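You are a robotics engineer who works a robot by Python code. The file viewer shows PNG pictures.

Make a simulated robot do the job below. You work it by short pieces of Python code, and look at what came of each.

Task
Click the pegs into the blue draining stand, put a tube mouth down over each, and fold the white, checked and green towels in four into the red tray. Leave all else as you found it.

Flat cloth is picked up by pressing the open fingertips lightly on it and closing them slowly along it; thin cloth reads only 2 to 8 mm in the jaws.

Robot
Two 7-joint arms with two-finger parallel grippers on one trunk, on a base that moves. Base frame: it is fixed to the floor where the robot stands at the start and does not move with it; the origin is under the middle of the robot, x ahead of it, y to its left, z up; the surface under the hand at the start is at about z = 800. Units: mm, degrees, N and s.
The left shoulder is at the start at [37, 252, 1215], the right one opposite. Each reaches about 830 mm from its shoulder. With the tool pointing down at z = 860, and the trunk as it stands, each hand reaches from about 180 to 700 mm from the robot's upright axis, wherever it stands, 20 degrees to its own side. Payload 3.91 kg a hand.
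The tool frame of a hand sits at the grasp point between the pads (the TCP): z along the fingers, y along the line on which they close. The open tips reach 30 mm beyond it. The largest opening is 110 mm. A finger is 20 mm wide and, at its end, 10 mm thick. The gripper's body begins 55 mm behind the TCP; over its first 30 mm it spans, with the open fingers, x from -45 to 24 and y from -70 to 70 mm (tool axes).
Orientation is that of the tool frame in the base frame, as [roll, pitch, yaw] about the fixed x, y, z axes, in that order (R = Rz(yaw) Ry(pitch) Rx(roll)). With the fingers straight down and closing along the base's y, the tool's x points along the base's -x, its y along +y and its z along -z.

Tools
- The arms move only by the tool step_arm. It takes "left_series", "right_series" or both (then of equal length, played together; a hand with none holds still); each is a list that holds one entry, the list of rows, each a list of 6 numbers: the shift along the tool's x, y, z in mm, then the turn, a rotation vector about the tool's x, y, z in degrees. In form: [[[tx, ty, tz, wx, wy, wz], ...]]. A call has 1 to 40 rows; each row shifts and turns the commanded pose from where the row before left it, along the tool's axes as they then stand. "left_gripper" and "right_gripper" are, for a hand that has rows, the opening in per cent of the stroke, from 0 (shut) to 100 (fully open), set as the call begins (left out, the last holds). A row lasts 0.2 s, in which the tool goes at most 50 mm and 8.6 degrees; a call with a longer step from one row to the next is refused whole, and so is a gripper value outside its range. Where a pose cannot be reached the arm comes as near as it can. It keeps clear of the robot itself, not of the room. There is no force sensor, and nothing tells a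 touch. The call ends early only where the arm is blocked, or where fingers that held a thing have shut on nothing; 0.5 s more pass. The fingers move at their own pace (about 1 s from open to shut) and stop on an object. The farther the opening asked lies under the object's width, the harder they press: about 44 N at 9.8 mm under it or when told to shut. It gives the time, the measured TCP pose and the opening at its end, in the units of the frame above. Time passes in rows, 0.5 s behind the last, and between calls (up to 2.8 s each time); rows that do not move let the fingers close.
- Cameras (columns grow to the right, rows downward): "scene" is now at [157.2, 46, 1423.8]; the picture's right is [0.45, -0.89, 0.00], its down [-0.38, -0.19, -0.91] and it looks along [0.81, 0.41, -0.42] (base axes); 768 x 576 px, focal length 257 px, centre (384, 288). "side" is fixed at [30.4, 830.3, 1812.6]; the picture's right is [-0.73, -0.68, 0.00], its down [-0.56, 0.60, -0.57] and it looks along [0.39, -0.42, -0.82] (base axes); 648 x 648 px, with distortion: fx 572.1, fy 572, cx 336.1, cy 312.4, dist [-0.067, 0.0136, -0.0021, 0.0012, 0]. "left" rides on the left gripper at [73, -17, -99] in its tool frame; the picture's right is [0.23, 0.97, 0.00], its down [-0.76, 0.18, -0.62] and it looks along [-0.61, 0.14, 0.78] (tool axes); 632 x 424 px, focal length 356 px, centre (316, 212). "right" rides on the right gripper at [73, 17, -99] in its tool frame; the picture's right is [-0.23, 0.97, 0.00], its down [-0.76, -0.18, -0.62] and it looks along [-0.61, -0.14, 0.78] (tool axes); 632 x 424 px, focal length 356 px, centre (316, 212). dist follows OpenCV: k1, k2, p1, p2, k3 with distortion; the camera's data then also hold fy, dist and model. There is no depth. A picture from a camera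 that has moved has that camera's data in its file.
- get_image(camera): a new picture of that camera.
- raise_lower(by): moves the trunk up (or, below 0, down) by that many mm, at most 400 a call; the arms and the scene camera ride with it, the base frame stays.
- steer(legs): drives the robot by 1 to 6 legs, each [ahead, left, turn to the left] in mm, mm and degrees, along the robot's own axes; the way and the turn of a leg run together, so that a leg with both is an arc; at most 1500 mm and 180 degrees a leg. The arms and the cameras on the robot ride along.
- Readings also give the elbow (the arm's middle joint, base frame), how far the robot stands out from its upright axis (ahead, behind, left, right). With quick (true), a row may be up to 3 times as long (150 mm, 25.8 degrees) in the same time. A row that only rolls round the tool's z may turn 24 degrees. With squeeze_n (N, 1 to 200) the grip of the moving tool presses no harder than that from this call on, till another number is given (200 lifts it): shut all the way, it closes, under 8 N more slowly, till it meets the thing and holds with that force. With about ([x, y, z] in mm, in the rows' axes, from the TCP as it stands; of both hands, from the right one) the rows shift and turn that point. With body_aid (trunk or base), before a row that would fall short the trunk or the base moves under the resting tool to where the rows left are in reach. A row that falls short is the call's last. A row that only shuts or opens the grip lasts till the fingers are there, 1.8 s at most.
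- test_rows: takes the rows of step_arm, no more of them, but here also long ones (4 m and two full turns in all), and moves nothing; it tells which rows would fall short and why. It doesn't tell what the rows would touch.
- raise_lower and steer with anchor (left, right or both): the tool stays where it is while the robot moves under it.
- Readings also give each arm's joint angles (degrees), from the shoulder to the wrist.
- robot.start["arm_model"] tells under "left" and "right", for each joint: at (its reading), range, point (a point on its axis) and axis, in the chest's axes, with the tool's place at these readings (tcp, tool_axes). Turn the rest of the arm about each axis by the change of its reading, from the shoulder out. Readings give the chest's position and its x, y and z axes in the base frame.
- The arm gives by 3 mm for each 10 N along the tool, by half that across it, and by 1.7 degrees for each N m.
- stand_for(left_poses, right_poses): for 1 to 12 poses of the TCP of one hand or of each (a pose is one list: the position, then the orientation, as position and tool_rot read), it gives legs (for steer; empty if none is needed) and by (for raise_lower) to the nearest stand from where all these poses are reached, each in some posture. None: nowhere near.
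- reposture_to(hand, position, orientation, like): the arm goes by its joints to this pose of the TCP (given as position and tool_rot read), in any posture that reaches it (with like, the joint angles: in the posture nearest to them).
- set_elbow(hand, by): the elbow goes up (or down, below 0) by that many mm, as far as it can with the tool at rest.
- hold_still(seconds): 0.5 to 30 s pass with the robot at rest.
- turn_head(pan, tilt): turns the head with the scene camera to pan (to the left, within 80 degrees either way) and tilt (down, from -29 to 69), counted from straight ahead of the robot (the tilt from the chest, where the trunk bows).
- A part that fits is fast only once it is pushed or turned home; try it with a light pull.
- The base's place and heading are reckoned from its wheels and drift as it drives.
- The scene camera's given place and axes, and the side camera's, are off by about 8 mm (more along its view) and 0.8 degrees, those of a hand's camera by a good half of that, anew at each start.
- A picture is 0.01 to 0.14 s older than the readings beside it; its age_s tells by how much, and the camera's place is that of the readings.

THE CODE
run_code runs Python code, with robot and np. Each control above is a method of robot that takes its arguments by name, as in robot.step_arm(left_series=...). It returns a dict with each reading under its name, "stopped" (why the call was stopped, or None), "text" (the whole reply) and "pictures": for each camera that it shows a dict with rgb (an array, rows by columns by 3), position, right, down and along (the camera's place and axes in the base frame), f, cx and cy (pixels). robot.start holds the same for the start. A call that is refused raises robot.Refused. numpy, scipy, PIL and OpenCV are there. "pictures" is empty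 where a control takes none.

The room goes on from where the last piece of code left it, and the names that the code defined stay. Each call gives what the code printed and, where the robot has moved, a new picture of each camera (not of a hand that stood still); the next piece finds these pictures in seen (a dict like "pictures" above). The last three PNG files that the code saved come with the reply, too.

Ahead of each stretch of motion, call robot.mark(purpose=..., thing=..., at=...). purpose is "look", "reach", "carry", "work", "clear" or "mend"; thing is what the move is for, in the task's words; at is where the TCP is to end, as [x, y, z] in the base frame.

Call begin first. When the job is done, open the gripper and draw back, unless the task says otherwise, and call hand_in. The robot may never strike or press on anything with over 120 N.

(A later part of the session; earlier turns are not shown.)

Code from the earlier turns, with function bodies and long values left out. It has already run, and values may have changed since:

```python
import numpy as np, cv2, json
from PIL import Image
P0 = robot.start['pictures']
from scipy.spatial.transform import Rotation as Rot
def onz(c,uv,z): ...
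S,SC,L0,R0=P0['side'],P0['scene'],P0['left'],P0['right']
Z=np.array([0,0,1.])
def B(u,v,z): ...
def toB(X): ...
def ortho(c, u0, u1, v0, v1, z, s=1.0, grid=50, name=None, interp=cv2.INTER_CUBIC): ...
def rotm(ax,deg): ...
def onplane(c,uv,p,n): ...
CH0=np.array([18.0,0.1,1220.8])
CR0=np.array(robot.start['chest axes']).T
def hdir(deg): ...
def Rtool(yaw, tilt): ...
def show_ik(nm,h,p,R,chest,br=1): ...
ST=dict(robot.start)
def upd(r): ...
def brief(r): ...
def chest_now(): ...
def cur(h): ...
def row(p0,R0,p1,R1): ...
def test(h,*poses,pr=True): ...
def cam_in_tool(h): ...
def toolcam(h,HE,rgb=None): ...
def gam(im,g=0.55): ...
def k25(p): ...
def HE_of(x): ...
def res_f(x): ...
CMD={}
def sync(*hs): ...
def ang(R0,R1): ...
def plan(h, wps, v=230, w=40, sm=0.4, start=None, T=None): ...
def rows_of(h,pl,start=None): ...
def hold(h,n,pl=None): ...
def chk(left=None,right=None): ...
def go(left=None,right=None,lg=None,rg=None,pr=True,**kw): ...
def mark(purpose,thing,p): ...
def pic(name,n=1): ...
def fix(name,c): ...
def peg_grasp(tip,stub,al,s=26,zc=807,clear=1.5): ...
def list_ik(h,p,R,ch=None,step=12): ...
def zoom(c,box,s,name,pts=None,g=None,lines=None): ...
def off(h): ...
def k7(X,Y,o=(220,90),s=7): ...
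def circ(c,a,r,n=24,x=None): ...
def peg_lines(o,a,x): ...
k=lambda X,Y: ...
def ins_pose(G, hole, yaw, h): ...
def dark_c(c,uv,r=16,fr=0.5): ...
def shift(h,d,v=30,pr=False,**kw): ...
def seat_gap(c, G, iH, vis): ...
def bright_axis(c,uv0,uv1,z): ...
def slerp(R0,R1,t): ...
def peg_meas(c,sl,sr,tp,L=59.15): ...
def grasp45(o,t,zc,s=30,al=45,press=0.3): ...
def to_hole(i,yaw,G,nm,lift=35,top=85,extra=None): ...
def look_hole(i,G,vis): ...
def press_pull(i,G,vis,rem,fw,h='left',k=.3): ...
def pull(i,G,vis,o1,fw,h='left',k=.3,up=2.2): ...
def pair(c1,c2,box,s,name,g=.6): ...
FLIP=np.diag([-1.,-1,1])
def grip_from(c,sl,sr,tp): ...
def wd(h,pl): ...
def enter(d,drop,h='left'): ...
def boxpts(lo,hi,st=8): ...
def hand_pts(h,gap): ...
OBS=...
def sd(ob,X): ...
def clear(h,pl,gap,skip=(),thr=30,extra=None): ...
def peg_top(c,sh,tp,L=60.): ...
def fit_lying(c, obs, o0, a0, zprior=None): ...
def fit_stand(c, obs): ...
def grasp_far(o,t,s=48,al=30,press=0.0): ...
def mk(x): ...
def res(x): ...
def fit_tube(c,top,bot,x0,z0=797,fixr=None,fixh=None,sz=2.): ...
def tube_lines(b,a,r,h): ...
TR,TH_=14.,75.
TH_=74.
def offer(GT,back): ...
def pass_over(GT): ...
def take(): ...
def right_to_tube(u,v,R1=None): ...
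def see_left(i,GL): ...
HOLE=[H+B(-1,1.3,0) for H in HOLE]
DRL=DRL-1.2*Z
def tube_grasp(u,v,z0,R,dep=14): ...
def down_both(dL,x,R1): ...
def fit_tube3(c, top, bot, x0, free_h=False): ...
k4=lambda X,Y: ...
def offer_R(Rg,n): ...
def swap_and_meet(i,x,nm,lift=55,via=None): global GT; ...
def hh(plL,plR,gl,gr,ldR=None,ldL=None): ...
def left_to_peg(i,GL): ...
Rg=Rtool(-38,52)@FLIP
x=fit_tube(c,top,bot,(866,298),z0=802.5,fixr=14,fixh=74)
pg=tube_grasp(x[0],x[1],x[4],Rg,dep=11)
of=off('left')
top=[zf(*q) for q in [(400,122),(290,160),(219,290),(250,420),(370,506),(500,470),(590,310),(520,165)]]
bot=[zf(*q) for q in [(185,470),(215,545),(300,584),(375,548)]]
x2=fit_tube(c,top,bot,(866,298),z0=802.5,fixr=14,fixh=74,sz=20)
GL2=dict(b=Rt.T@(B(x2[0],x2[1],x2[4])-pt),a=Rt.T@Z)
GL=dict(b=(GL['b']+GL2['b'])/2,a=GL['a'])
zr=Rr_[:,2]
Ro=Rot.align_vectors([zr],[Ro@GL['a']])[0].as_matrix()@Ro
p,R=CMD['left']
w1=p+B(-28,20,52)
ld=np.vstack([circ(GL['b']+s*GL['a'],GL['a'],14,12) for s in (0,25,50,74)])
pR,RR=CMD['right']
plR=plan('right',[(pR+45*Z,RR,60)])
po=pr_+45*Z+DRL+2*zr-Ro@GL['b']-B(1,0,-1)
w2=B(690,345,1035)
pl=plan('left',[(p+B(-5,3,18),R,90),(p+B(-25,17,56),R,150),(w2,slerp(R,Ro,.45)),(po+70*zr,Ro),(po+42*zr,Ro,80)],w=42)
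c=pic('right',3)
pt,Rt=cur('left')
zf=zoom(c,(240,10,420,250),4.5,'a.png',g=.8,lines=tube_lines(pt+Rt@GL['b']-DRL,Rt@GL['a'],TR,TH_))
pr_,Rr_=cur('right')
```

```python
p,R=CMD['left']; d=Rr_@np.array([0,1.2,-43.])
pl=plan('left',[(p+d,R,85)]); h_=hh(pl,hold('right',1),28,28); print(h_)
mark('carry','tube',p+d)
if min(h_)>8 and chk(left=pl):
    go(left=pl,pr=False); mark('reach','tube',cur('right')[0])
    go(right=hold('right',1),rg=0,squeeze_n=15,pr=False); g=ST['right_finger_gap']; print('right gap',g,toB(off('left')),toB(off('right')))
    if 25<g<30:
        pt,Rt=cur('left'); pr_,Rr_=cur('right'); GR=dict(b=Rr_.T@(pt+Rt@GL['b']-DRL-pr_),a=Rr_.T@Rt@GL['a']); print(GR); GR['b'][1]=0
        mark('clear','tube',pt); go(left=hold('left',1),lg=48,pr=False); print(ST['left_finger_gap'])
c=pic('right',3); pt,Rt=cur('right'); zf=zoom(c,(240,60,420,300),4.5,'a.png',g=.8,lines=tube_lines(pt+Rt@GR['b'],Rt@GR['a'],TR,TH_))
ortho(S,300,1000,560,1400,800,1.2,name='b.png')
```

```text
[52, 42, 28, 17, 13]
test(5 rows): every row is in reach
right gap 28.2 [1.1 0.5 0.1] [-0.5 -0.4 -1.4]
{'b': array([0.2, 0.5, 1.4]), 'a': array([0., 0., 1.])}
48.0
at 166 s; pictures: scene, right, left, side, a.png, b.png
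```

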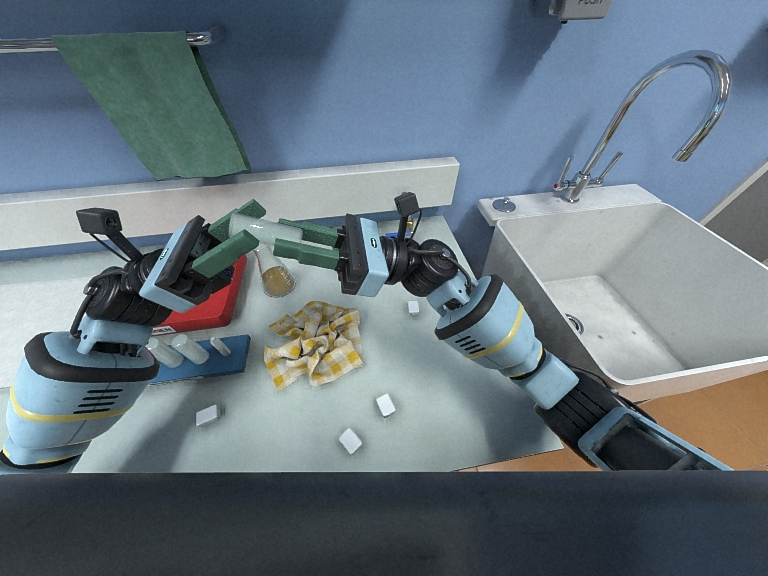

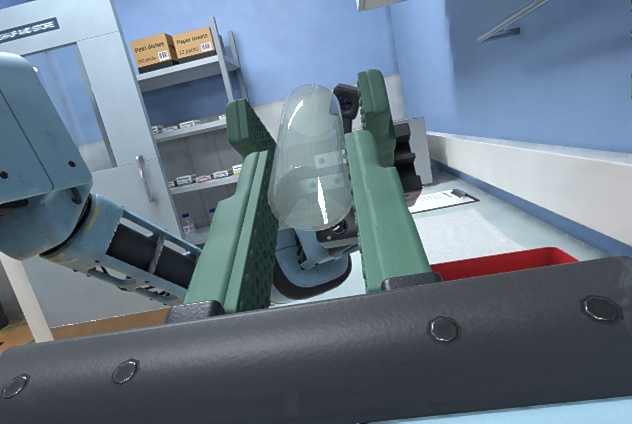

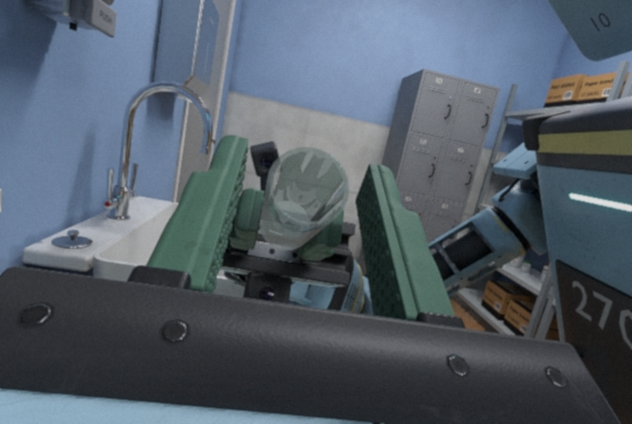

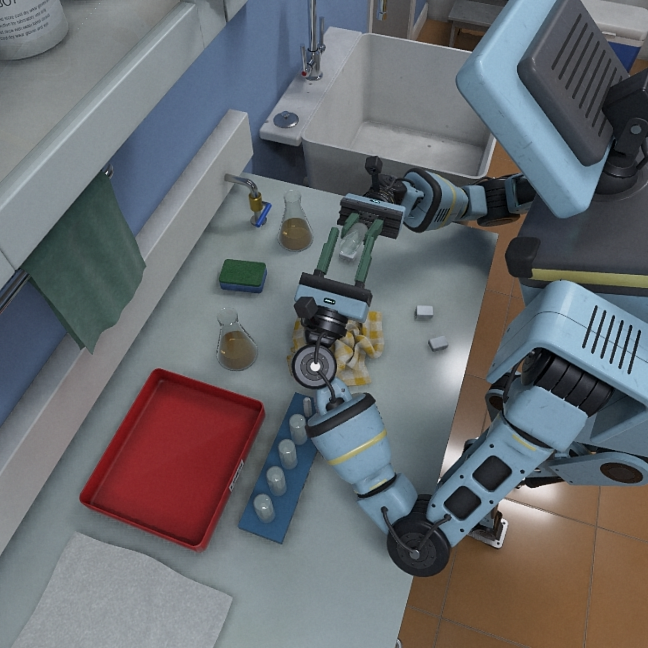

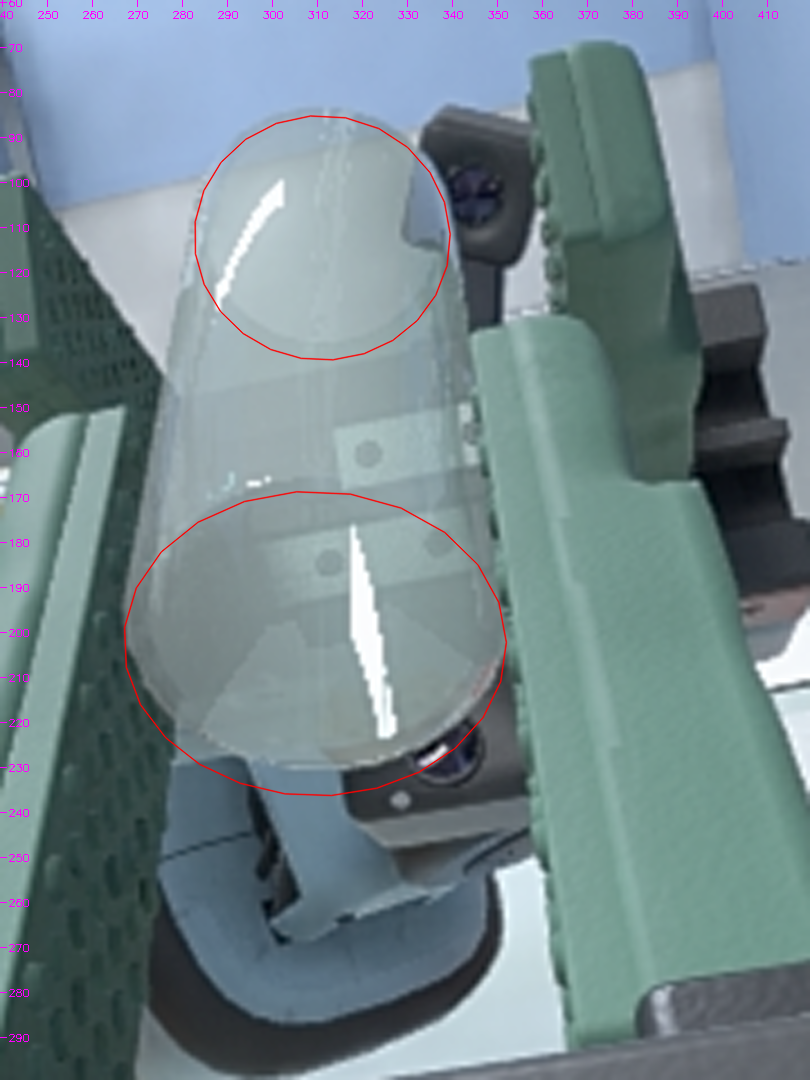

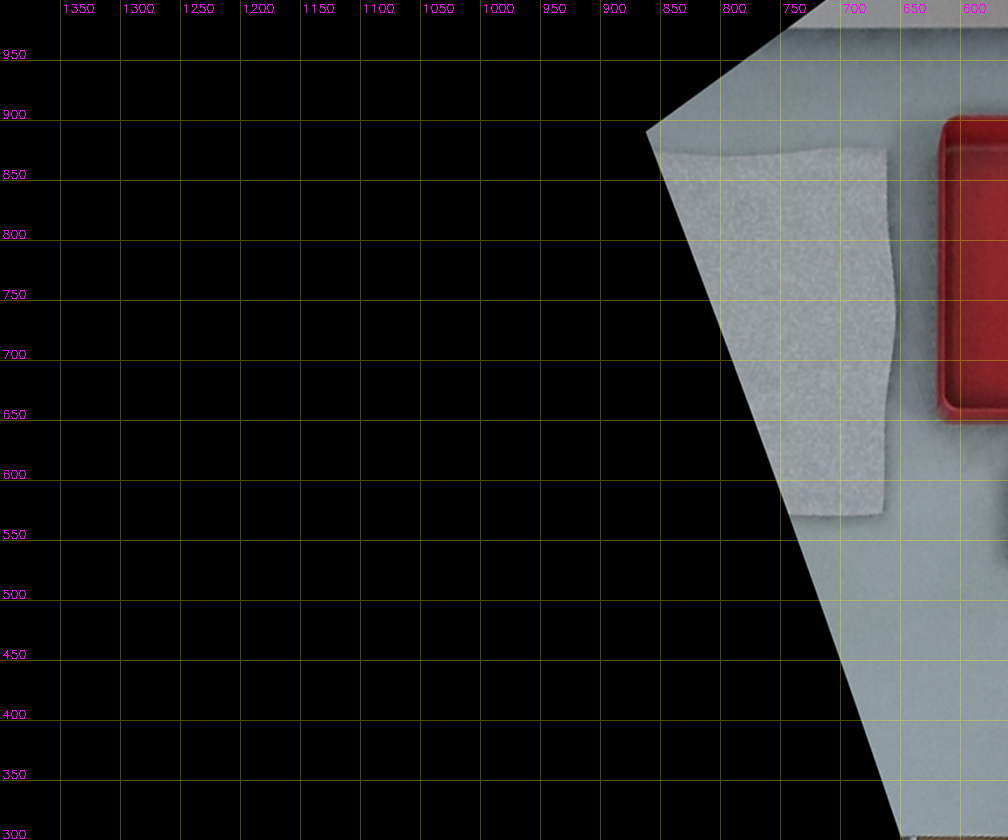

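```python
GR['b']=np.array([.7,0,2.3])
Image.fromarray(cv2.resize(SC['rgb'],None,fx=1.5,fy=1.5,interpolation=cv2.INTER_CUBIC)).save('a.png')
ortho(SC,250,1000,560,1500,800,1.1,name='b.png')
print({k:v for k,v in ST.items()}); print(CH0,CR0)
```

```text
1.9, -268.2, 1371.1]\ntrunk travel left (down, up): [-470.0, 45.0]\nrobot x, y, heading: [0.7, -1.3, -0.1]\nstands out: [420.0, 280.0, 550.0, 330.0]\nchest position: [18.0, 0.1, 1220.8]\nchest axes: [[0.9551, 0.0, -0.2964], [0.0, 1.0, 0.0], [0.2964, 0.0, 0.9551]]\nhead pan, tilt: [26.9, 24.9]', 'time_s': 166.3, 'left_position': [422.8, 381.3, 1125.3], 'left_tool_rot': [0.1, -63.1, 113.9], 'left_finger_gap': 48.0, 'left_joint angles': [38.2, 39.9, -8.5, 120.4, -31.5, 45.7, -74.3], 'left_elbow': [78.9, 581.1, 906.8], 'right_position': [449.9, 318.7, 1097.6], 'right_tool_rot': [-0.3, -65.3, -65.7], 'right_finger_gap': 28.2, 'right_joint angles': [63.2, 8.2, -45.7, 97.5, -46.9, 40.7, -77.1], 'right_elbow': [399.8, -98.8, 902.1], 'trunk travel left (down, up)': [-414.0, 100.0], 'robot x, y, heading': [56.8, 96.5, 15.2], 'stands out': [510.0, 280.0, 540.0, 350.0], 'chest position': [97.7, 108.2, 1160.7], 'chest axes': [[0.8732, 0.2338, -0.4276], [-0.2586, 0.966, 0.0], [0.4131, 0.1106, 0.904]], 'head pan, tilt': [0.0, 50.1], 'pictures': {'scene': {'position': array([ 157.2,   46. , 1423.8]), 'right': array([ 0.5, -0.9,  0. ]), 'down': array([-0.4, -0.2, -0.9]), 'along': array([ 0.8,  0.4, -0.4]), 'f': 257.4, 'cx': 384.0, 'cy': 288.0, 'age_s': 0.049, 'rgb': array([[[ 22,  30,  36],
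        [ 28,  37,  42],
        [ 27,  38,  45],
        ...,
        [151, 181, 217],
        [150, 182, 215],
        [148, 179, 213]],

       [[ 20,  31,  34],
        [ 22,  32,  36],
        [ 24,  34,  41],
        ...,
        [150, 181, 214],
        [150, 180, 214],
        [150, 179, 214]],

       [[ 19,  33,  35],
        [ 20,  32,  37],
        [ 22,  32,  39],
        ...,
        [151, 181, 214],
        [148, 178, 214],
        [148, 177, 214]],

       ...,

       [[ 55,  59,  60],
        [ 55,  60,  63],
        [ 55,  62,  66],
        ...,
        [174, 167, 161],
        [170, 161, 155],
        [169, 161, 155]],

       [[ 54,  57,  60],
        [ 58,  63,  65],
        [ 57,  64,  67],
        ...,
        [174, 167, 161],
        [172, 164, 157],
        [170, 162, 157]],

       [[ 52,  54,  61],
        [ 54,  59,  63],
        [ 57,  64,  66],
        ...,
        [174, 168, 158],
        [176, 171, 161],
        [177, 169, 165]]], shape=(576, 768, 3), dtype=uint8)}, 'right': {'position': array([ 293. ,   47.7, 1353.1]), 'right': array([ 0.2,  1. , -0. ]), 'down': array([ 0.8, -0.2,  0.6]), 'along': array([ 0.6, -0.1, -0.8]), 'f': 356.2, 'cx': 316.0, 'cy': 212.0, 'age_s': 0.033, 'rgb': array([[[161, 121,  85],
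        [158, 118,  81],
        [159, 120,  82],
        ...,
        [144, 133, 103],
        [135, 119,  73],
        [138, 120,  61]],

       [[159, 119,  82],
        [158, 119,  81],
        [158, 119,  81],
        ...,
        [134, 122,  84],
        [136, 120,  68],
        [143, 123,  61]],

       [[158, 118,  81],
        [158, 118,  81],
        [157, 118,  80],
        ...,
        [137, 124,  81],
        [142, 126,  72],
        [148, 129,  69]],

       ...,

       [[ 37,  43,  51],
        [ 36,  43,  50],
        [ 37,  43,  49],
        ...,
        [ 69,  81,  88],
        [ 71,  81,  88],
        [ 71,  81,  87]],

       [[ 37,  44,  51],
        [ 37,  44,  50],
        [ 38,  44,  50],
        ...,
        [ 71,  82,  89],
        [ 70,  82,  88],
        [ 69,  80,  87]],

       [[ 43,  50,  57],
        [ 39,  45,  51],
        [ 39,  44,  50],
        ...,
        [ 72,  83,  90],
        [ 71,  82,  88],
        [ 71,  83,  88]]], shape=(424, 632, 3), dtype=uint8)}, 'left': {'position': array([ 110.6,  215.8, 1483. ]), 'right': array([-0.2,  1. , -0. ]), 'down': array([0.8, 0.2, 0.6]), 'along': array([ 0.6,  0.1, -0.8]), 'f': 356.2, 'cx': 316.0, 'cy': 212.0, 'age_s': 0.037, 'rgb': array([[[116,  83,  59],
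        [121,  87,  64],
        [121,  85,  62],
        ...,
        [163, 178, 183],
        [163, 178, 182],
        [163, 176, 182]],

       [[118,  85,  61],
        [118,  86,  63],
        [120,  86,  63],
        ...,
        [164, 178, 183],
        [162, 175, 181],
        [162, 175, 180]],

       [[119,  87,  64],
        [116,  84,  61],
        [121,  87,  65],
        ...,
        [164, 177, 182],
        [163, 177, 181],
        [161, 176, 178]],

       ...,

       [[ 67,  88, 101],
        [ 66,  85,  98],
        [ 64,  84,  97],
        ...,
        [116, 115, 116],
        [116, 114, 116],
        [113, 114, 114]],

       [[ 69,  89, 102],
        [ 66,  85,  99],
        [ 63,  82,  96],
        ...,
        [ 90,  87,  86],
        [ 88,  84,  84],
        [ 86,  84,  82]],

       [[ 68,  88, 101],
        [ 63,  84,  98],
        [ 62,  82,  95],
        ...,
        [ 63,  58,  57],
        [ 63,  58,  57],
        [ 62,  59,  60]]], shape=(424, 632, 3), dtype=uint8)}, 'side': {'position': array([  30.4,  830.3, 1812.6]), 'right': array([-0.7, -0.7,  0. ]), 'down': array([-0.6,  0.6, -0.6]), 'along': array([ 0.4, -0.4, -0.8]), 'f': 572.1, 'cx': 336.1, 'cy': 312.4, 'fy': 572.0, 'dist': array([-0.1,  0. , -0. ,  0. ,  0. ]), 'model': 'radial', 'age_s': 0.044, 'rgb': array([[[ 61,  66,  71],
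        [140, 147, 152],
        [ 75,  82,  87],
        ...,
        [135, 168, 189],
        [136, 168, 190],
        [136, 166, 188]],

       [[ 58,  64,  68],
        [136, 142, 148],
        [ 99, 106, 112],
        ...,
        [142, 174, 195],
        [143, 174, 196],
        [140, 171, 193]],

       [[ 63,  70,  75],
        [116, 121, 127],
        [130, 136, 142],
        ...,
        [144, 175, 199],
        [144, 175, 198],
        [144, 177, 198]],

       ...,

       [[127, 136, 142],
        [126, 136, 140],
        [125, 135, 140],
        ...,
        [129,  95,  65],
        [130,  96,  66],
        [127,  93,  63]],

       [[125, 137, 141],
        [125, 136, 139],
        [126, 136, 140],
        ...,
        [130,  94,  65],
        [130,  95,  67],
        [129,  93,  65]],

       [[126, 135, 139],
        [125, 134, 137],
        [128, 137, 140],
        ...,
        [129,  93,  64],
        [129,  94,  66],
        [131,  94,  66]]], shape=(648, 648, 3), dtype=uint8)}}, 'arm_model': {'left': {'at': [22.8, 133.46, 55.35, 116.41, -20.27, 105.91, -120.2], 'range': [[-66.0, 170.0], [-23.0, 147.0], [-147.0, 147.0], [2.0, 144.0], [-164.0, 164.0], [-115.0, 115.0], [-172.0, 172.0]], 'point': [[20.0, 182.0, 0.0], [20.0, 252.0, 0.0], [-6.6, 324.5, 63.3], [-59.9, 476.6, 234.2], [-25.7, 407.0, 301.6], [53.8, 233.6, 386.9], [70.3, 233.5, 334.4]], 'axis': [[0.0, -1.0, 0.0], [0.9219, 0.0, 0.3875], [0.2665, -0.7258, -0.6342], [0.9183, 0.3911, -0.0617], [-0.3808, 0.8297, -0.4082], [0.8238, 0.5049, 0.2578], [-0.2995, 0.0015, 0.9541]], 'slides': [False, False, False, False, False, False, False], 'tcp': [110.7, 233.3, 205.6], 'tool_axes': [[-0.9541, -0.0022, -0.2995], [-0.0017, 1.0, -0.0021], [0.2995, -0.0015, -0.9541]]}, 'right': {'at': [134.28, 7.83, -80.64,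 91.36, -62.14, 101.2, -91.12], 'range': [[-66.0, 170.0], [-23.0, 147.0], [-147.0, 147.0], [2.0, 144.0], [-164.0, 164.0], [-115.0, 115.0], [-172.0, 172.0]], 'point': [[20.0, -182.0, 0.0], [20.0, -252.0, 0.0], [90.8, -265.6, 69.0], [255.5, -268.0, 236.5], [273.4, -175.0, 276.4], [266.3, 29.8, 316.9], [282.4, 29.9, 264.3]], 'axis': [[0.0, -1.0, 0.0], [0.6981, 0.0, -0.716], [0.7093, -0.1362, 0.6916], [-0.7047, -0.1611, 0.691], [-0.0342, 0.9805, 0.1937], [-0.9559, 0.0245, -0.2927], [0.2928, 0.001, -0.9562]], 'slides': [False, False, False, False, False, False, False], 'tcp': [321.9, 30.0, 135.2], 'tool_axes': [[-0.9562, 0.005, -0.2928], [0.0045, 1.0, 0.0024], [0.2928, 0.001, -0.9562]]}}, 'stopped in leg 1': "the robot was blocked (the scanner: something stands in the base's way); the commanded pose is now the measured one", "left joints allow a turn about the tool's z of": [130.0, -310.0], "right joints allow a turn about the tool's z of": [330.0, -110.0]}
[  18.     0.1 1220.8] [[ 1.   0.   0.3]
 [ 0.   1.   0. ]
 [-0.3  0.   1. ]]
at 166 s; pictures: a.png, b.png
```

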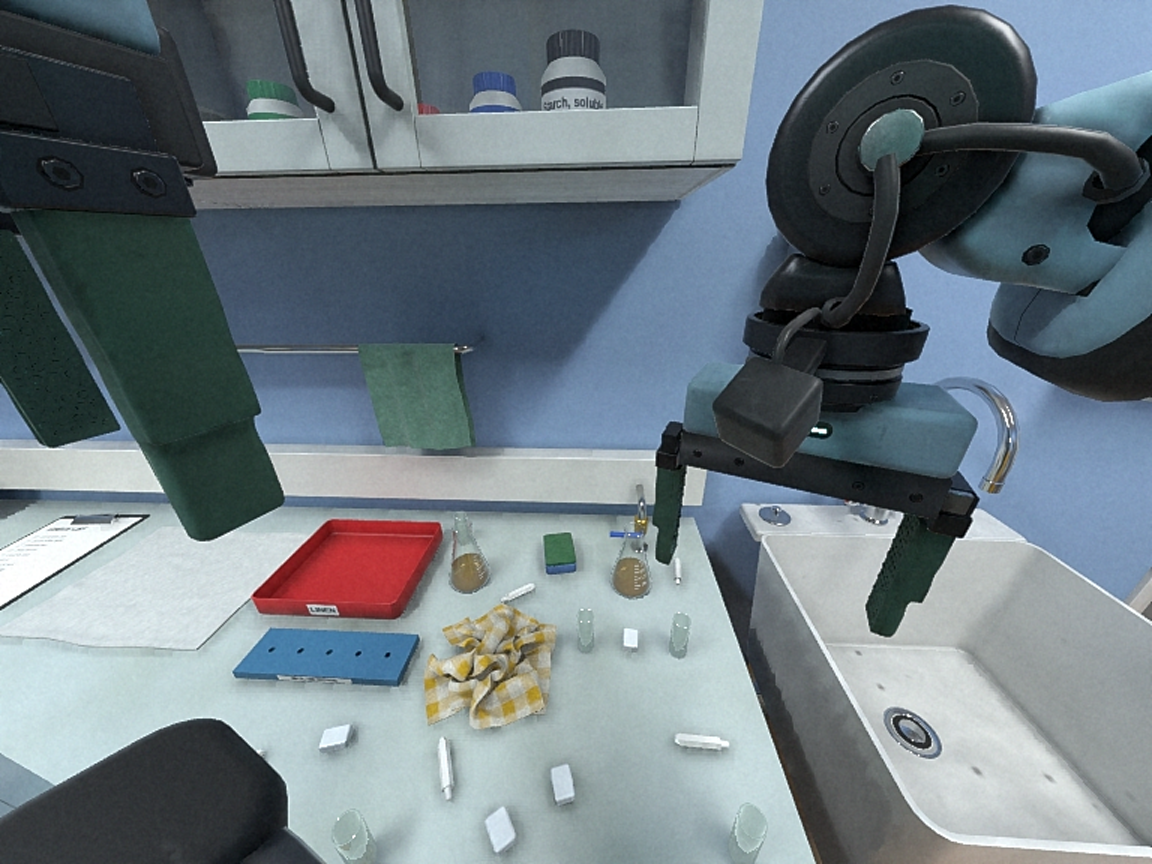

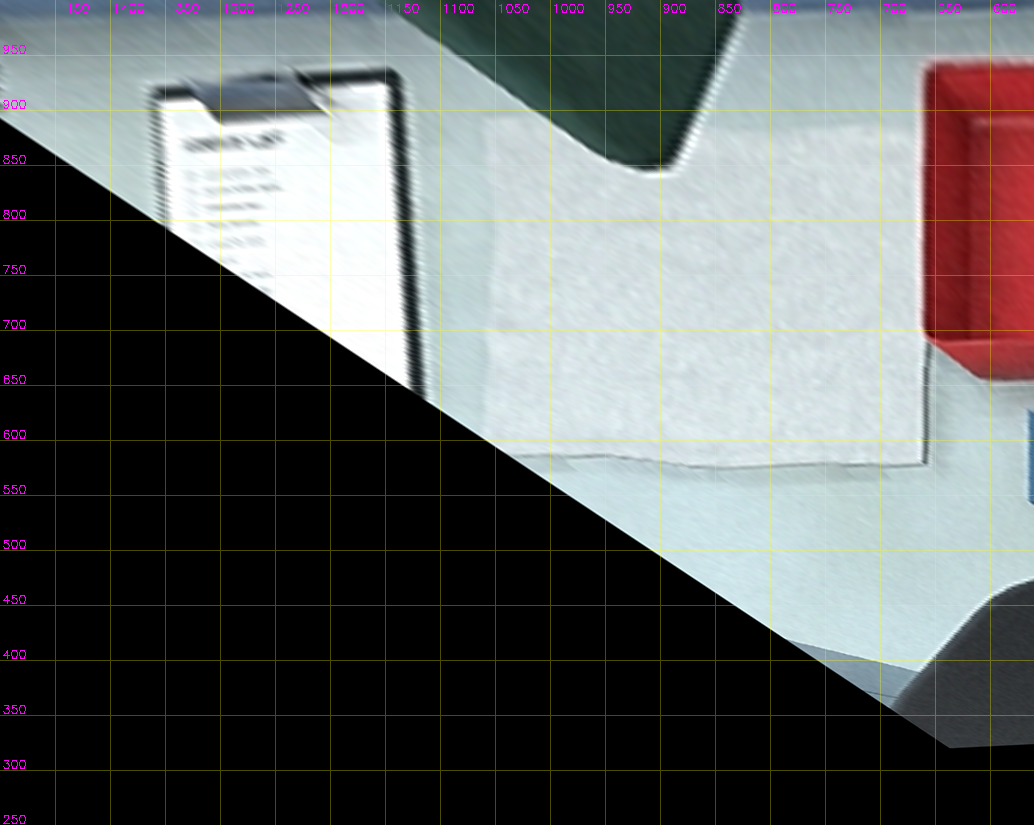

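```python
for k in ['text','pictures','arm_model','stopped in leg 1']: ST.pop(k,None)
bx,by,bh=ST['robot x, y, heading']; cp,cR=chest_now(); Rb=rotm(Z,bh)
CHB=Rb.T@(cp-[bx,by,0]); CRB=Rb.T@cR; print(CHB,toB(np.array([bx,by,0])))
def chest_at(u,v,hd=24.,dz=0):
    Rz=rotm(Z,hd); return B(u,v,0)+Rz@CHB+dz*Z, Rz@CRB
def tip_pose(u,v,R,z=802.):
    # TCP such that the lowest edge of the fingertips is at (u,v,z)
    s=-np.sign(R[2,0])*10 if abs(R[2,0])>.02 else 0
    return B(u,v,z)-30*R[:,2]-s*R[:,0]
for vb in (720,780,840):
    ch=chest_at(95,vb); print('--- base v',vb)
    for yaw in (90,-90): show_ik('peg0 %d'%yaw,'right',HOLE[0]+70*Z,Rtool(yaw,0),ch)
    R=Rtool(0,42)@FLIP; show_ik('far','left',tip_pose(865,860,R),R,ch)
    for R,nm in ((Rtool(0,0),'v'),(Rtool(0,0)@FLIP,'vF'),(Rtool(15,15)@FLIP,'15F')): show_ik('near '+nm,'right',tip_pose(595,860,R),R,ch)
    R=Rtool(0,30)@FLIP; show_ik('far end','left',tip_pose(715,670,R),R,ch)
    for R,nm in ((Rtool(0,0),'v'),(Rtool(0,0)@FLIP,'vF')): show_ik('near up '+nm,'right',tip_pose(445,860,R,1020),R,ch); show_ik('near end '+nm,'right',tip_pose(445,670,R),R,ch)
```

```text
[  42.5    0.6 1160.7] [91.1 65.1  0. ]
--- base v 720
peg0 90 right n 25 marg 36 [113.  68. -99. 105. -94.  79. 128.] elb [ 308.  172. 1140.] d 438 elb z 979..1315
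peg0 -90 right n 25 marg 36 [113.  68. -99. 105. -94.  79. -52.] elb [ 308.  172. 1140.] d 438 elb z 979..1315
far left n 22 marg 35 [ 104.   12. -106.   49. -125.   41.   62.] elb [ 481. 1014. 1080.] d 607 elb z 962..1141
near v right n 17 marg 7 [  98.  -16.  -89.   51. -107.   84. -112.] elb [ 453.  589. 1061.] d 603 elb z 990..1147
near vF right n 17 marg 7 [  98.  -16.  -89.   51. -107.   84.   68.] elb [ 453.  589. 1061.] d 603 elb z 990..1147
near 15F right n 19 marg 13 [  98.  -10.  -92.   68. -120.   78.   66.] elb [ 463.  554. 1055.] d 564 elb z 954..1195
far end left n 19 marg 23 [  95.   -0.  -88.   66. -138.   74.   73.] elb [ 470.  940. 1039.] d 570 elb z 928..1194
near up v right n 16 marg 13 [134. -10. -91.  90. -72.  86. -82.] elb [ 462.  552. 1253.] d 495 elb z 1129..1388
near end v right n 18 marg 25 [ 123.   15. -122.  119.  -99.   60.  -76.] elb [ 482.  407. 1178.] d 377 elb z 916..1290
near up vF right n 16 marg 13 [134. -10. -91.  90. -72.  86.  98.] elb [ 462.  552. 1253.] d 495 elb z 1129..1388
near end vF right n 18 marg 25 [ 123.   15. -122.  119.  -99.   60.  104.] elb [ 482.  407. 1178.] d 377 elb z 916..1290
--- base v 780
peg0 90 right n 38 marg 35 [111.  72. -96.  99. -93.  80. 117.] elb [ 283.  220. 1138.] d 460 elb z 982..1316
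peg0 -90 right n 38 marg 35 [111.  72. -96.  99. -93.  80. -63.] elb [ 283.  220. 1138.] d 460 elb z 982..1316
far left n 21 marg 27 [  97.    4.  -89.   41. -137.   47.   56.] elb [ 475. 1022. 1050.] d 621 elb z 979..1123
near v right n 23 marg 19 [  99.   -4.  -90.   67. -106.   85. -108.] elb [ 471.  580. 1058.] d 566 elb z 945..1214
near vF right n 23 marg 19 [  99.   -4.  -90.   67. -106.   85.   72.] elb [ 471.  580. 1058.] d 566 elb z 945..1214
near 15F right n 22 marg 24 [  98.    1.  -92.   81. -121.   79.   68.] elb [ 473.  551. 1052.] d 525 elb z 921..1240
far end left n 16 marg 11 [  98.  -12.  -92.   51. -133.   69.   73.] elb [ 460.  931. 1055.] d 604 elb z 996..1147
near up v right n 15 marg 24 [131.   1. -89. 102. -74.  88. -79.] elb [ 475.  553. 1244.] d 449 elb z 1128..1404
near end v right n 17 marg 19 [ 124.   25. -125.  125. -103.   60.  -79.] elb [ 465.  407. 1182.] d 348 elb z 913..1282
near up vF right n 15 marg 24 [131.   1. -89. 102. -74.  88. 101.] elb [ 475.  553. 1244.] d 449 elb z 1128..1404
near end vF right n 17 marg 19 [ 124.   25. -125.  125. -103.   60.  101.] elb [ 465.  407. 1182.] d 348 elb z 913..1282
--- base v 840
peg0 90 right n 43 marg 35 [108.  75. -94.  92. -92.  80. 107.] elb [ 267.  274. 1137.] d 489 elb z 975..1316
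peg0 -90 right n 43 marg 35 [108.  75. -94.  92. -92.  80. -73.] elb [ 267.  274. 1137.] d 489 elb z 975..1316
far left none; d= 640
near v right n 22 marg 30 [  98.    7.  -90.   79. -106.   85. -108.] elb [ 475.  578. 1056.] d 533 elb z 921..1229
near vF right n 22 marg 30 [  98.    7.  -90.   79. -106.   85.   72.] elb [ 475.  578. 1056.] d 533 elb z 921..1229
near 15F right n 22 marg 34 [  98.   11.  -91.   91. -121.   79.   67.] elb [ 471.  551. 1050.] d 491 elb z 903..1258
far end left none; d= 641
near up v right n 14 marg 32 [138.  11. -95. 112. -70.  81. -81.] elb [ 463.  554. 1277.] d 407 elb z 1127..1411
near end v right n 18 marg 15 [ 126.   36. -130.  129. -105.   59.  -86.] elb [ 435.  409. 1186.] d 328 elb z 913..1251
near up vF right n 14 marg 32 [138.  11. -95. 112. -70.  81.  99.] elb [ 463.  554. 1277.] d 407 elb z 1127..1411
near end vF right n 18 marg 15 [ 126.   36. -130.  129. -105.   59.   94.] elb [ 435.  409. 1186.] d 328 elb z 913..1251
at 166 s; pictures: none, as the robot has not moved
```

```python
def rel(p,R,ub,vb,hd=24.):
    # pose that, after driving to the stand (ub,vb,hd), becomes (p,R)
    bx,by,bh=ST['robot x, y, heading']; M=rotm(Z,bh-hd); return np.array([bx,by,0])+M@(p-B(ub,vb,0)), M@R
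pl0,Rl0=CMD['left']; pr0,Rr0=CMD['right']; zr=Rr0[:,2]
pL,RL=rel(B(590,1080,1060),Rtool(-20,50)@FLIP,93,750)
pR,RR=rel(B(560,400,1030),Rtool(-90,0),93,750)
plL=plan('left',[(pl0+45*zr,Rl0,150),(pL,RL)])
plR=plan('right',[(pr0-30*zr,Rr0,90),(pR,RR)],w=42)
ldR=np.vstack([circ(GR['b']+s*GR['a'],GR['a'],14,12) for s in (0,25,50,74)])
print(toB(pL),toB(pR)); clear('left',plL,48); clear('right',plR,28,extra=ldR,thr=50); print(hh(plL,plR,48,28,ldR))
mark('carry','tube',pR)
if chk(left=plL,right=plR):
    go(left=plL,right=plR)
    mark('look','floor and bench to the left',pR); upd(robot.turn_head(pan=55,tilt=52))
```

```text
[ 632.8  315.1 1060. ] [ 499.1 -352.3 1030. ]
clear left {}
clear right {}
[9, 16, 50, 82, 115, 150, 188, 229, 271, 316, 362, 410, 459, 489, 503, 518, 530, 535]
test(18 rows): every row is in reach
t=170.4 stopped=None
 left: uvz=[ 634.7  315.1 1059.8] gap=48.0 q=[-12, 99, 40, 129, -111, 43, 38] elb=[ 303.  617. 1195.]
 right: uvz=[ 497.7 -352.9 1029.7] gap=28.2 q=[106, 63, -67, 108, -89, 106, -45] elb=[ 241. -500. 1136.]
   left meas-cmd [ 2.  -0.1 -0.2] ang 0.39
   right meas-cmd [-1.4 -0.7 -0.3] ang 0.30
at 172 s; pictures: scene, right, left, side
```

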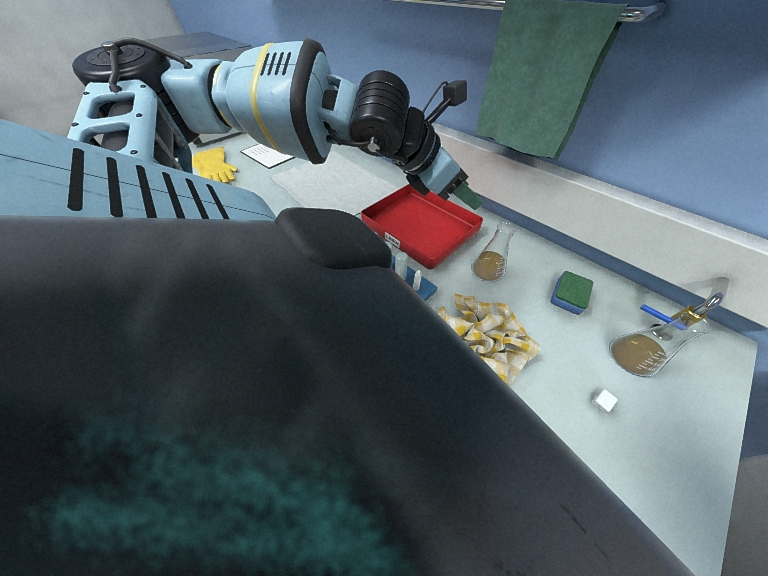

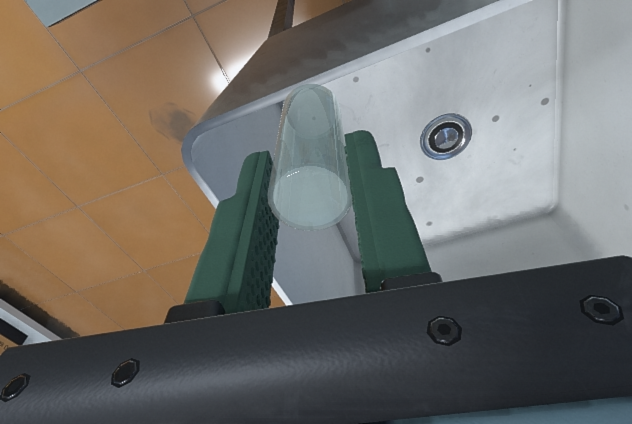

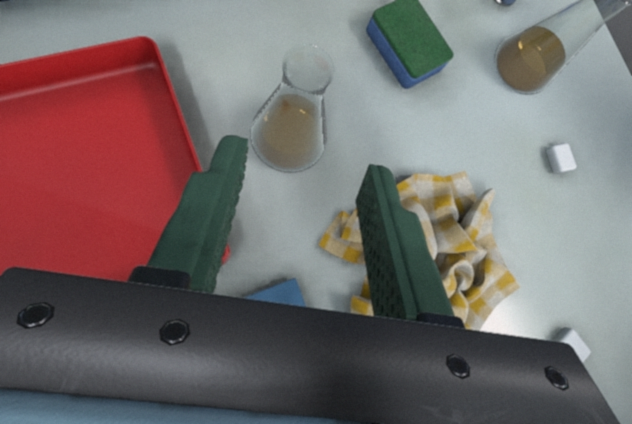

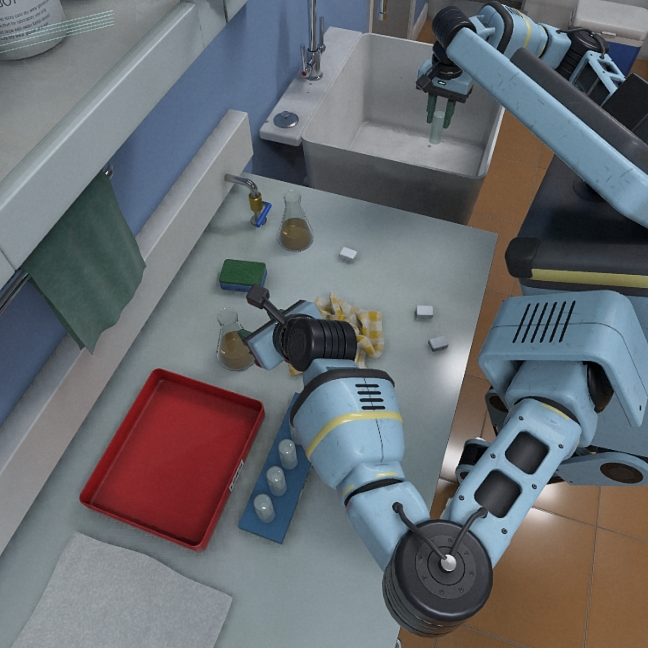

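```python
Image.fromarray(cv2.resize(P0['left']['rgb'],None,fx=1.5,fy=1.5,interpolation=cv2.INTER_CUBIC)).save('a.png')
c=pic('side',3); zoom(c,(340,480,648,648),3.5,'b.png')
c=pic('scene',3); zoom(c,(150,100,430,260),4,'c.png')
for q in [(193,152),(222,149),(238,168),(236,181),(207,180),(240,151),(270,168)]: print(q,toB(onz(c,q,800)))
print(toB(onz(S,(400,643),760)),toB(onz(S,(400,643),700)), toB(onz(S,(476,525),0)))
```

```text
(193, 152) [ 458.1 1495.1  800. ]
(222, 149) [ 559.2 1436.5  800. ]
(238, 168) [ 535.9 1229.3  800. ]
(236, 181) [ 487.5 1141.6  800. ]
(207, 180) [ 412.6 1223.9  800. ]
(240, 151) [ 607.  1363.9  800. ]
(270, 168) [ 627.  1141.2  800. ]
[293.6 636.4 760. ] [289.5 630.1 700. ] [105.7 165.7   0. ]
at 172 s; pictures: a.png, b.png, c.png
```

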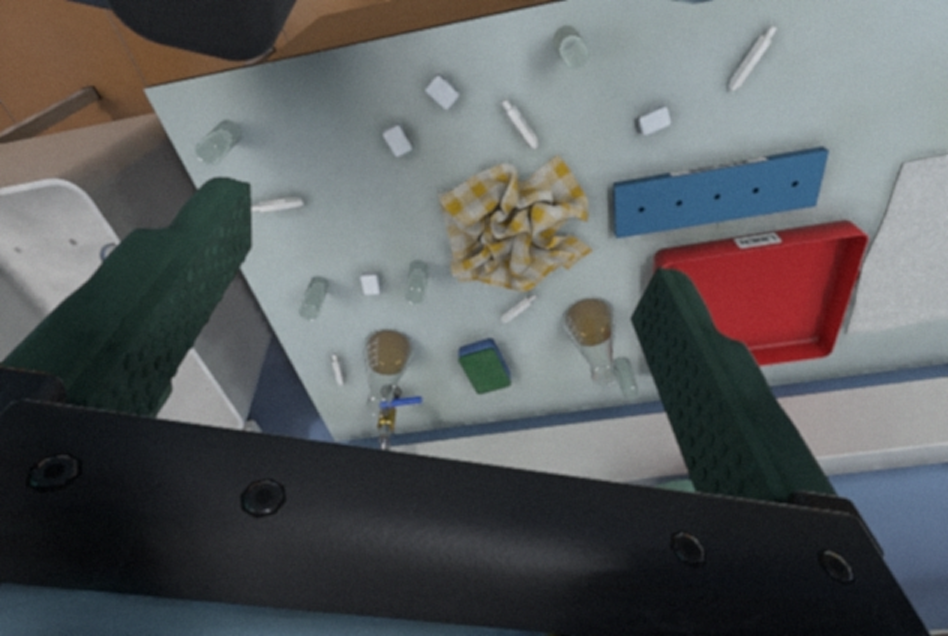

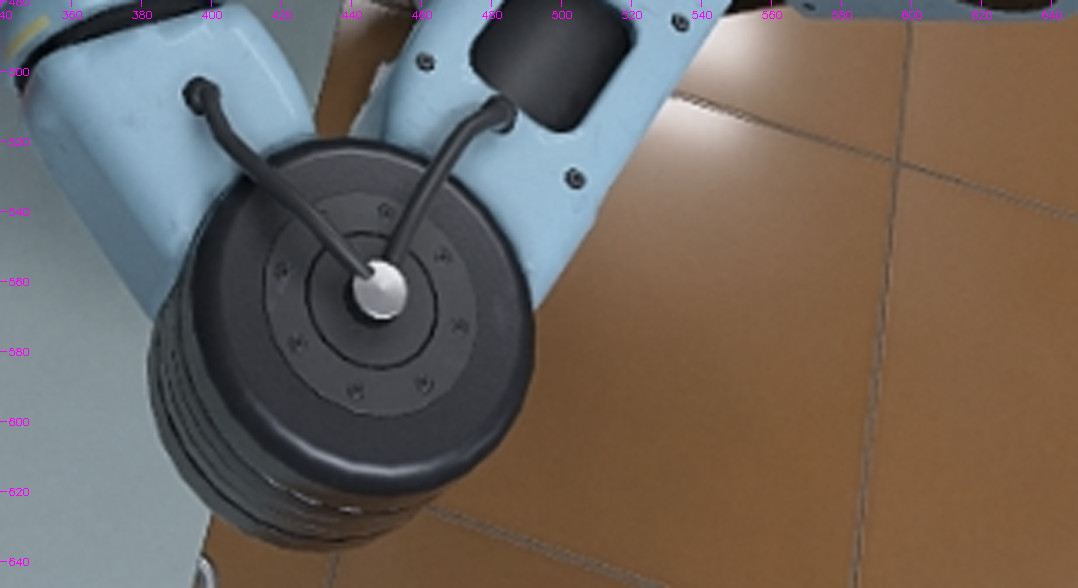

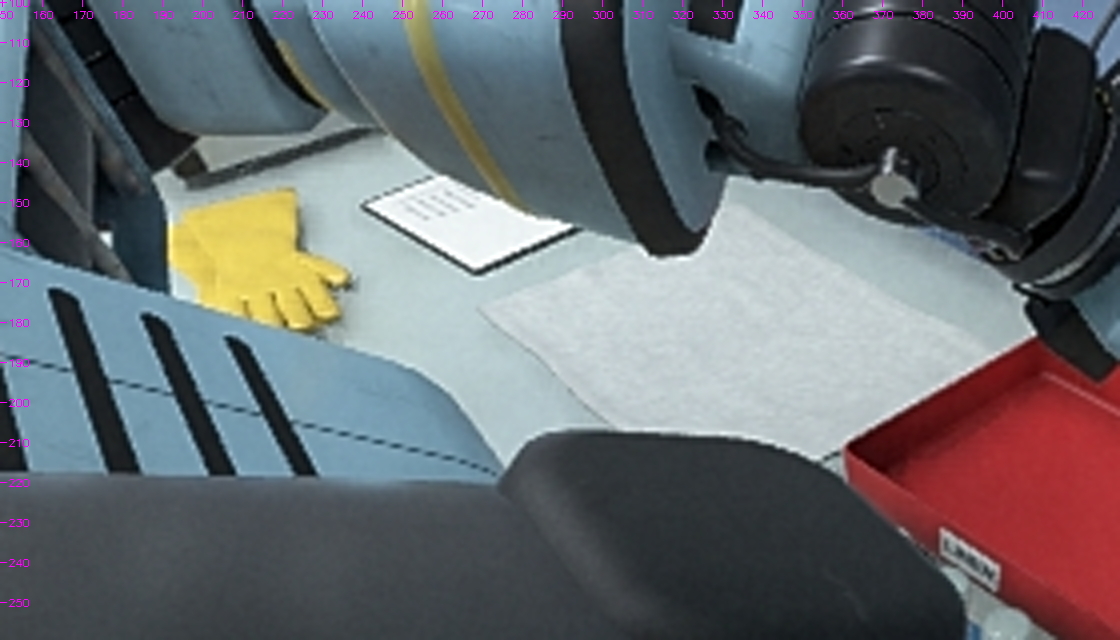

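```python
c=pic('side',3); zoom(c,(420,330,648,560),4,'a.png'); zoom(S,(380,400,648,648),3.5,'b.png')
bx,by,bh=ST['robot x, y, heading']; n=rotm(Z,bh)@np.array([0,1.,0])
for w in (0,60,100):
    print(w,[toB(onplane(c,q,np.array([bx,by,0])+w*n,n)).round().tolist() for q in [(457,470),(465,445),(443,522),(505,545)]])
print([toB(onz(S,(401,642),z)).round().tolist() for z in (780,700,600,400,100)])
print(ST['stands out'])
```

```text
0 [[208.0, 47.0, 90.0], [220.0, 45.0, 281.0], [166.0, 53.0, -441.0], [-62.0, 89.0, -360.0]]
60 [[222.0, 106.0, 235.0], [232.0, 104.0, 409.0], [183.0, 112.0, -252.0], [-26.0, 144.0, -177.0]]
100 [[230.0, 145.0, 331.0], [240.0, 143.0, 495.0], [194.0, 150.0, -126.0], [-2.0, 181.0, -56.0]]
[[294.0, 637.0, 780.0], [288.0, 628.0, 700.0], [281.0, 617.0, 600.0], [267.0, 596.0, 400.0], [247.0, 564.0, 100.0]]
[530.0, 280.0, 650.0, 610.0]
at 172 s; pictures: a.png, b.png
```

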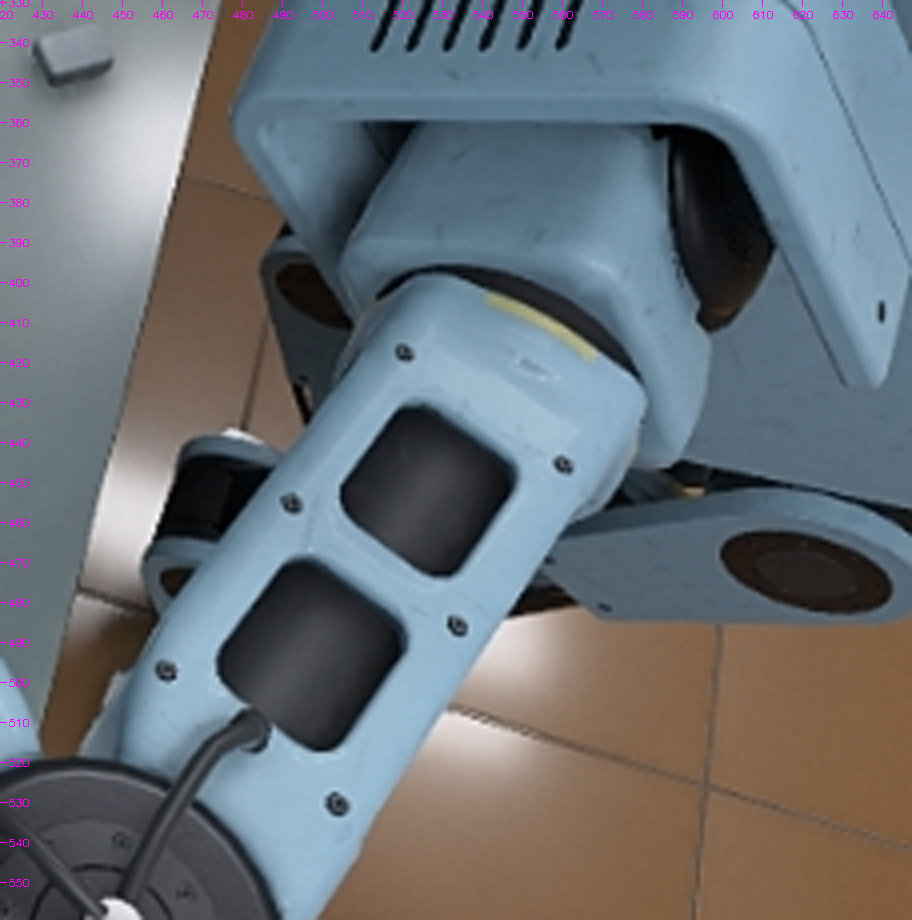

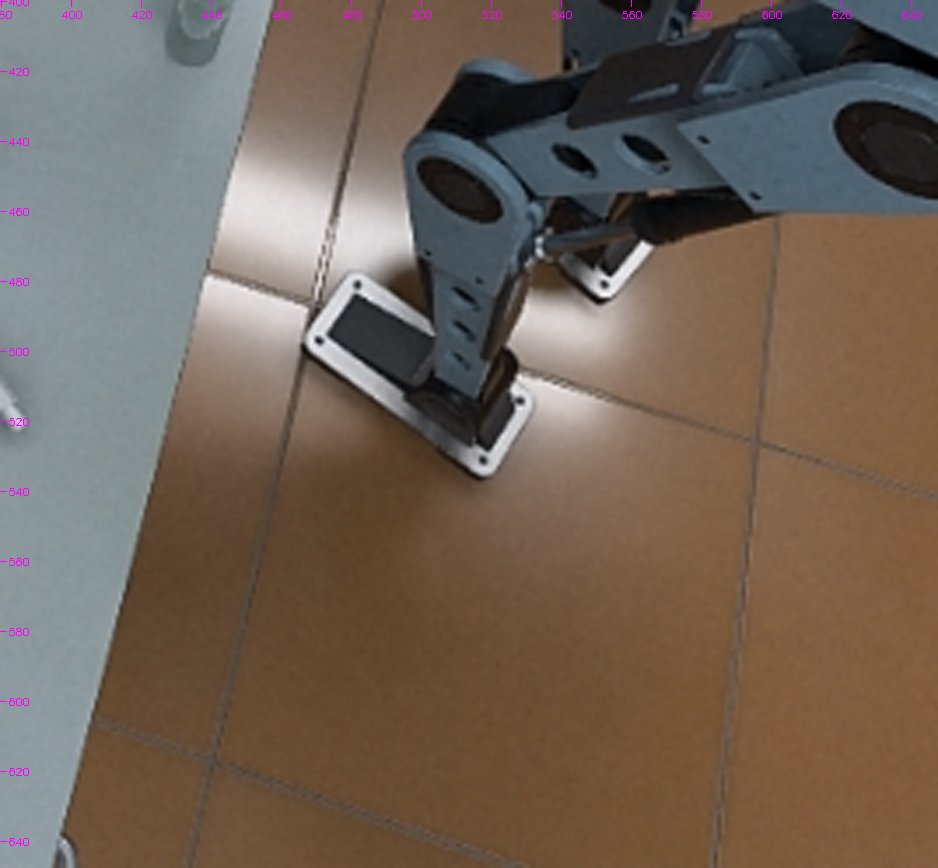

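```python
def leg_to(p0,h0,p1,h1):
    d=rotm(Z,-(h0+h1)/2)@(p1-p0); return [float(d[0]),float(d[1]),float(h1-h0)]
def base(): bx,by,bh=ST['robot x, y, heading']; return np.array([bx,by,0.]),bh
p0,h0=base(); pa=B(83,190,0); pb=B(83,745,0)
legs=[leg_to(p0,h0,pa,24.),leg_to(pa,24.,pb,24.)]; print(legs)
mark('carry','tube',B(550,395,1030))
r=upd(robot.steer(legs=legs)); sync(); print(r['stopped'],toB(base()[0]),base()[1]); brief(r)
upd(robot.turn_head(pan=0,tilt=52)); pass
```

```text
[[-17.70117670847921, 123.95280722548114, 8.8], [-6.127434025627806e-14, 555.0000000000001, 0.0]]
None [ 87.1 753.7   0. ] 23.6
t=178.6 stopped=None
 left: uvz=[ 588.3 1082.6 1059.5] gap=48.0 q=[-12, 99, 40, 129, -111, 43, 37] elb=[ 217. 1332. 1195.]
 right: uvz=[ 550.   401.3 1029.7] gap=28.2 q=[106, 63, -67, 108, -89, 106, -45] elb=[ 318.  216. 1136.]
at 180 s; pictures: scene, right, left, side
```

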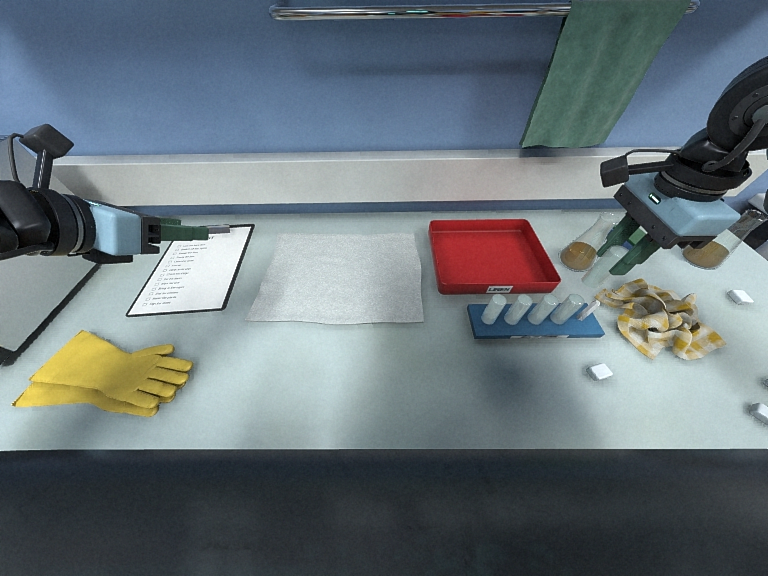

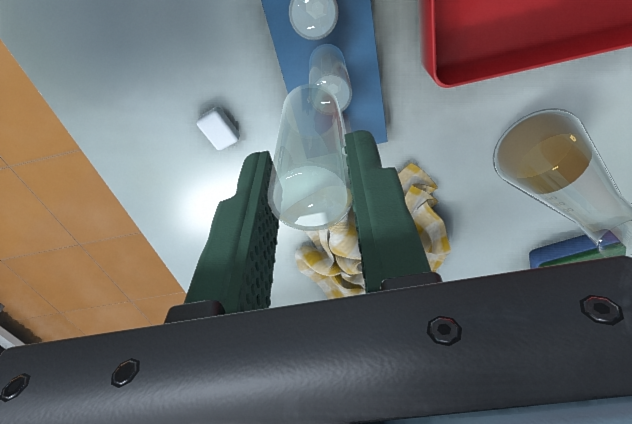

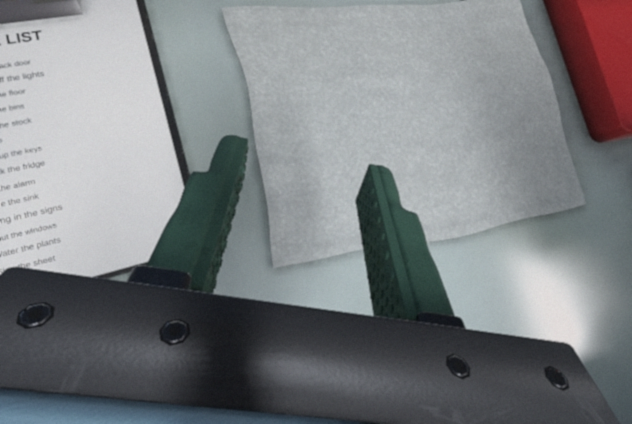

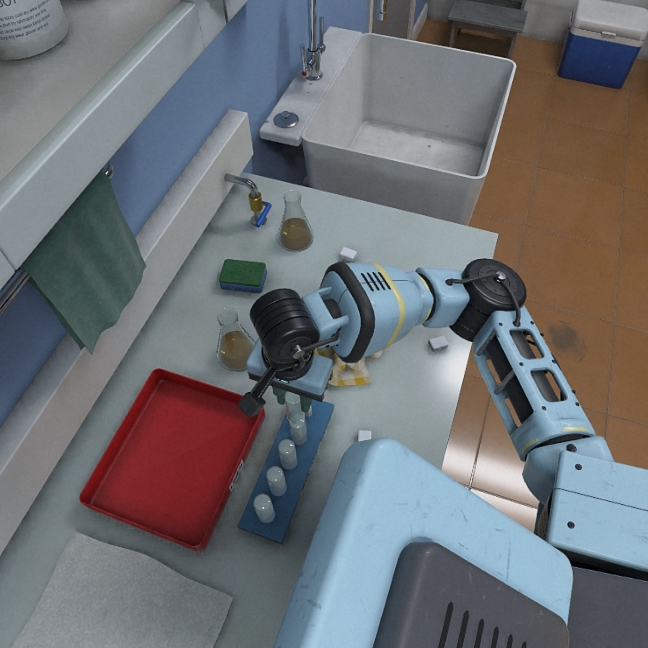

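```python
c=pic('right',3)
lines=[circ(H-DRL+74*Z,Z,14,24) for H in HOLE[1:]]+[circ(H-DRL,Z,14,24) for H in HOLE[1:]]+[circ(HOLE[0]-DRL+60*Z,Z,4.2,6),circ(HOLE[0]-DRL,Z,7.4,6)]
zf=zoom(c,(250,0,400,170),6,'a.png',g=.8,lines=lines); zoom(c,(250,0,400,170),6,'b.png',g=.8)
cl=pic('left',4); ortho(cl,540,920,620,1160,803,2,name='c.png')
```

```text
at 180 s; pictures: a.png, b.png, c.png
```

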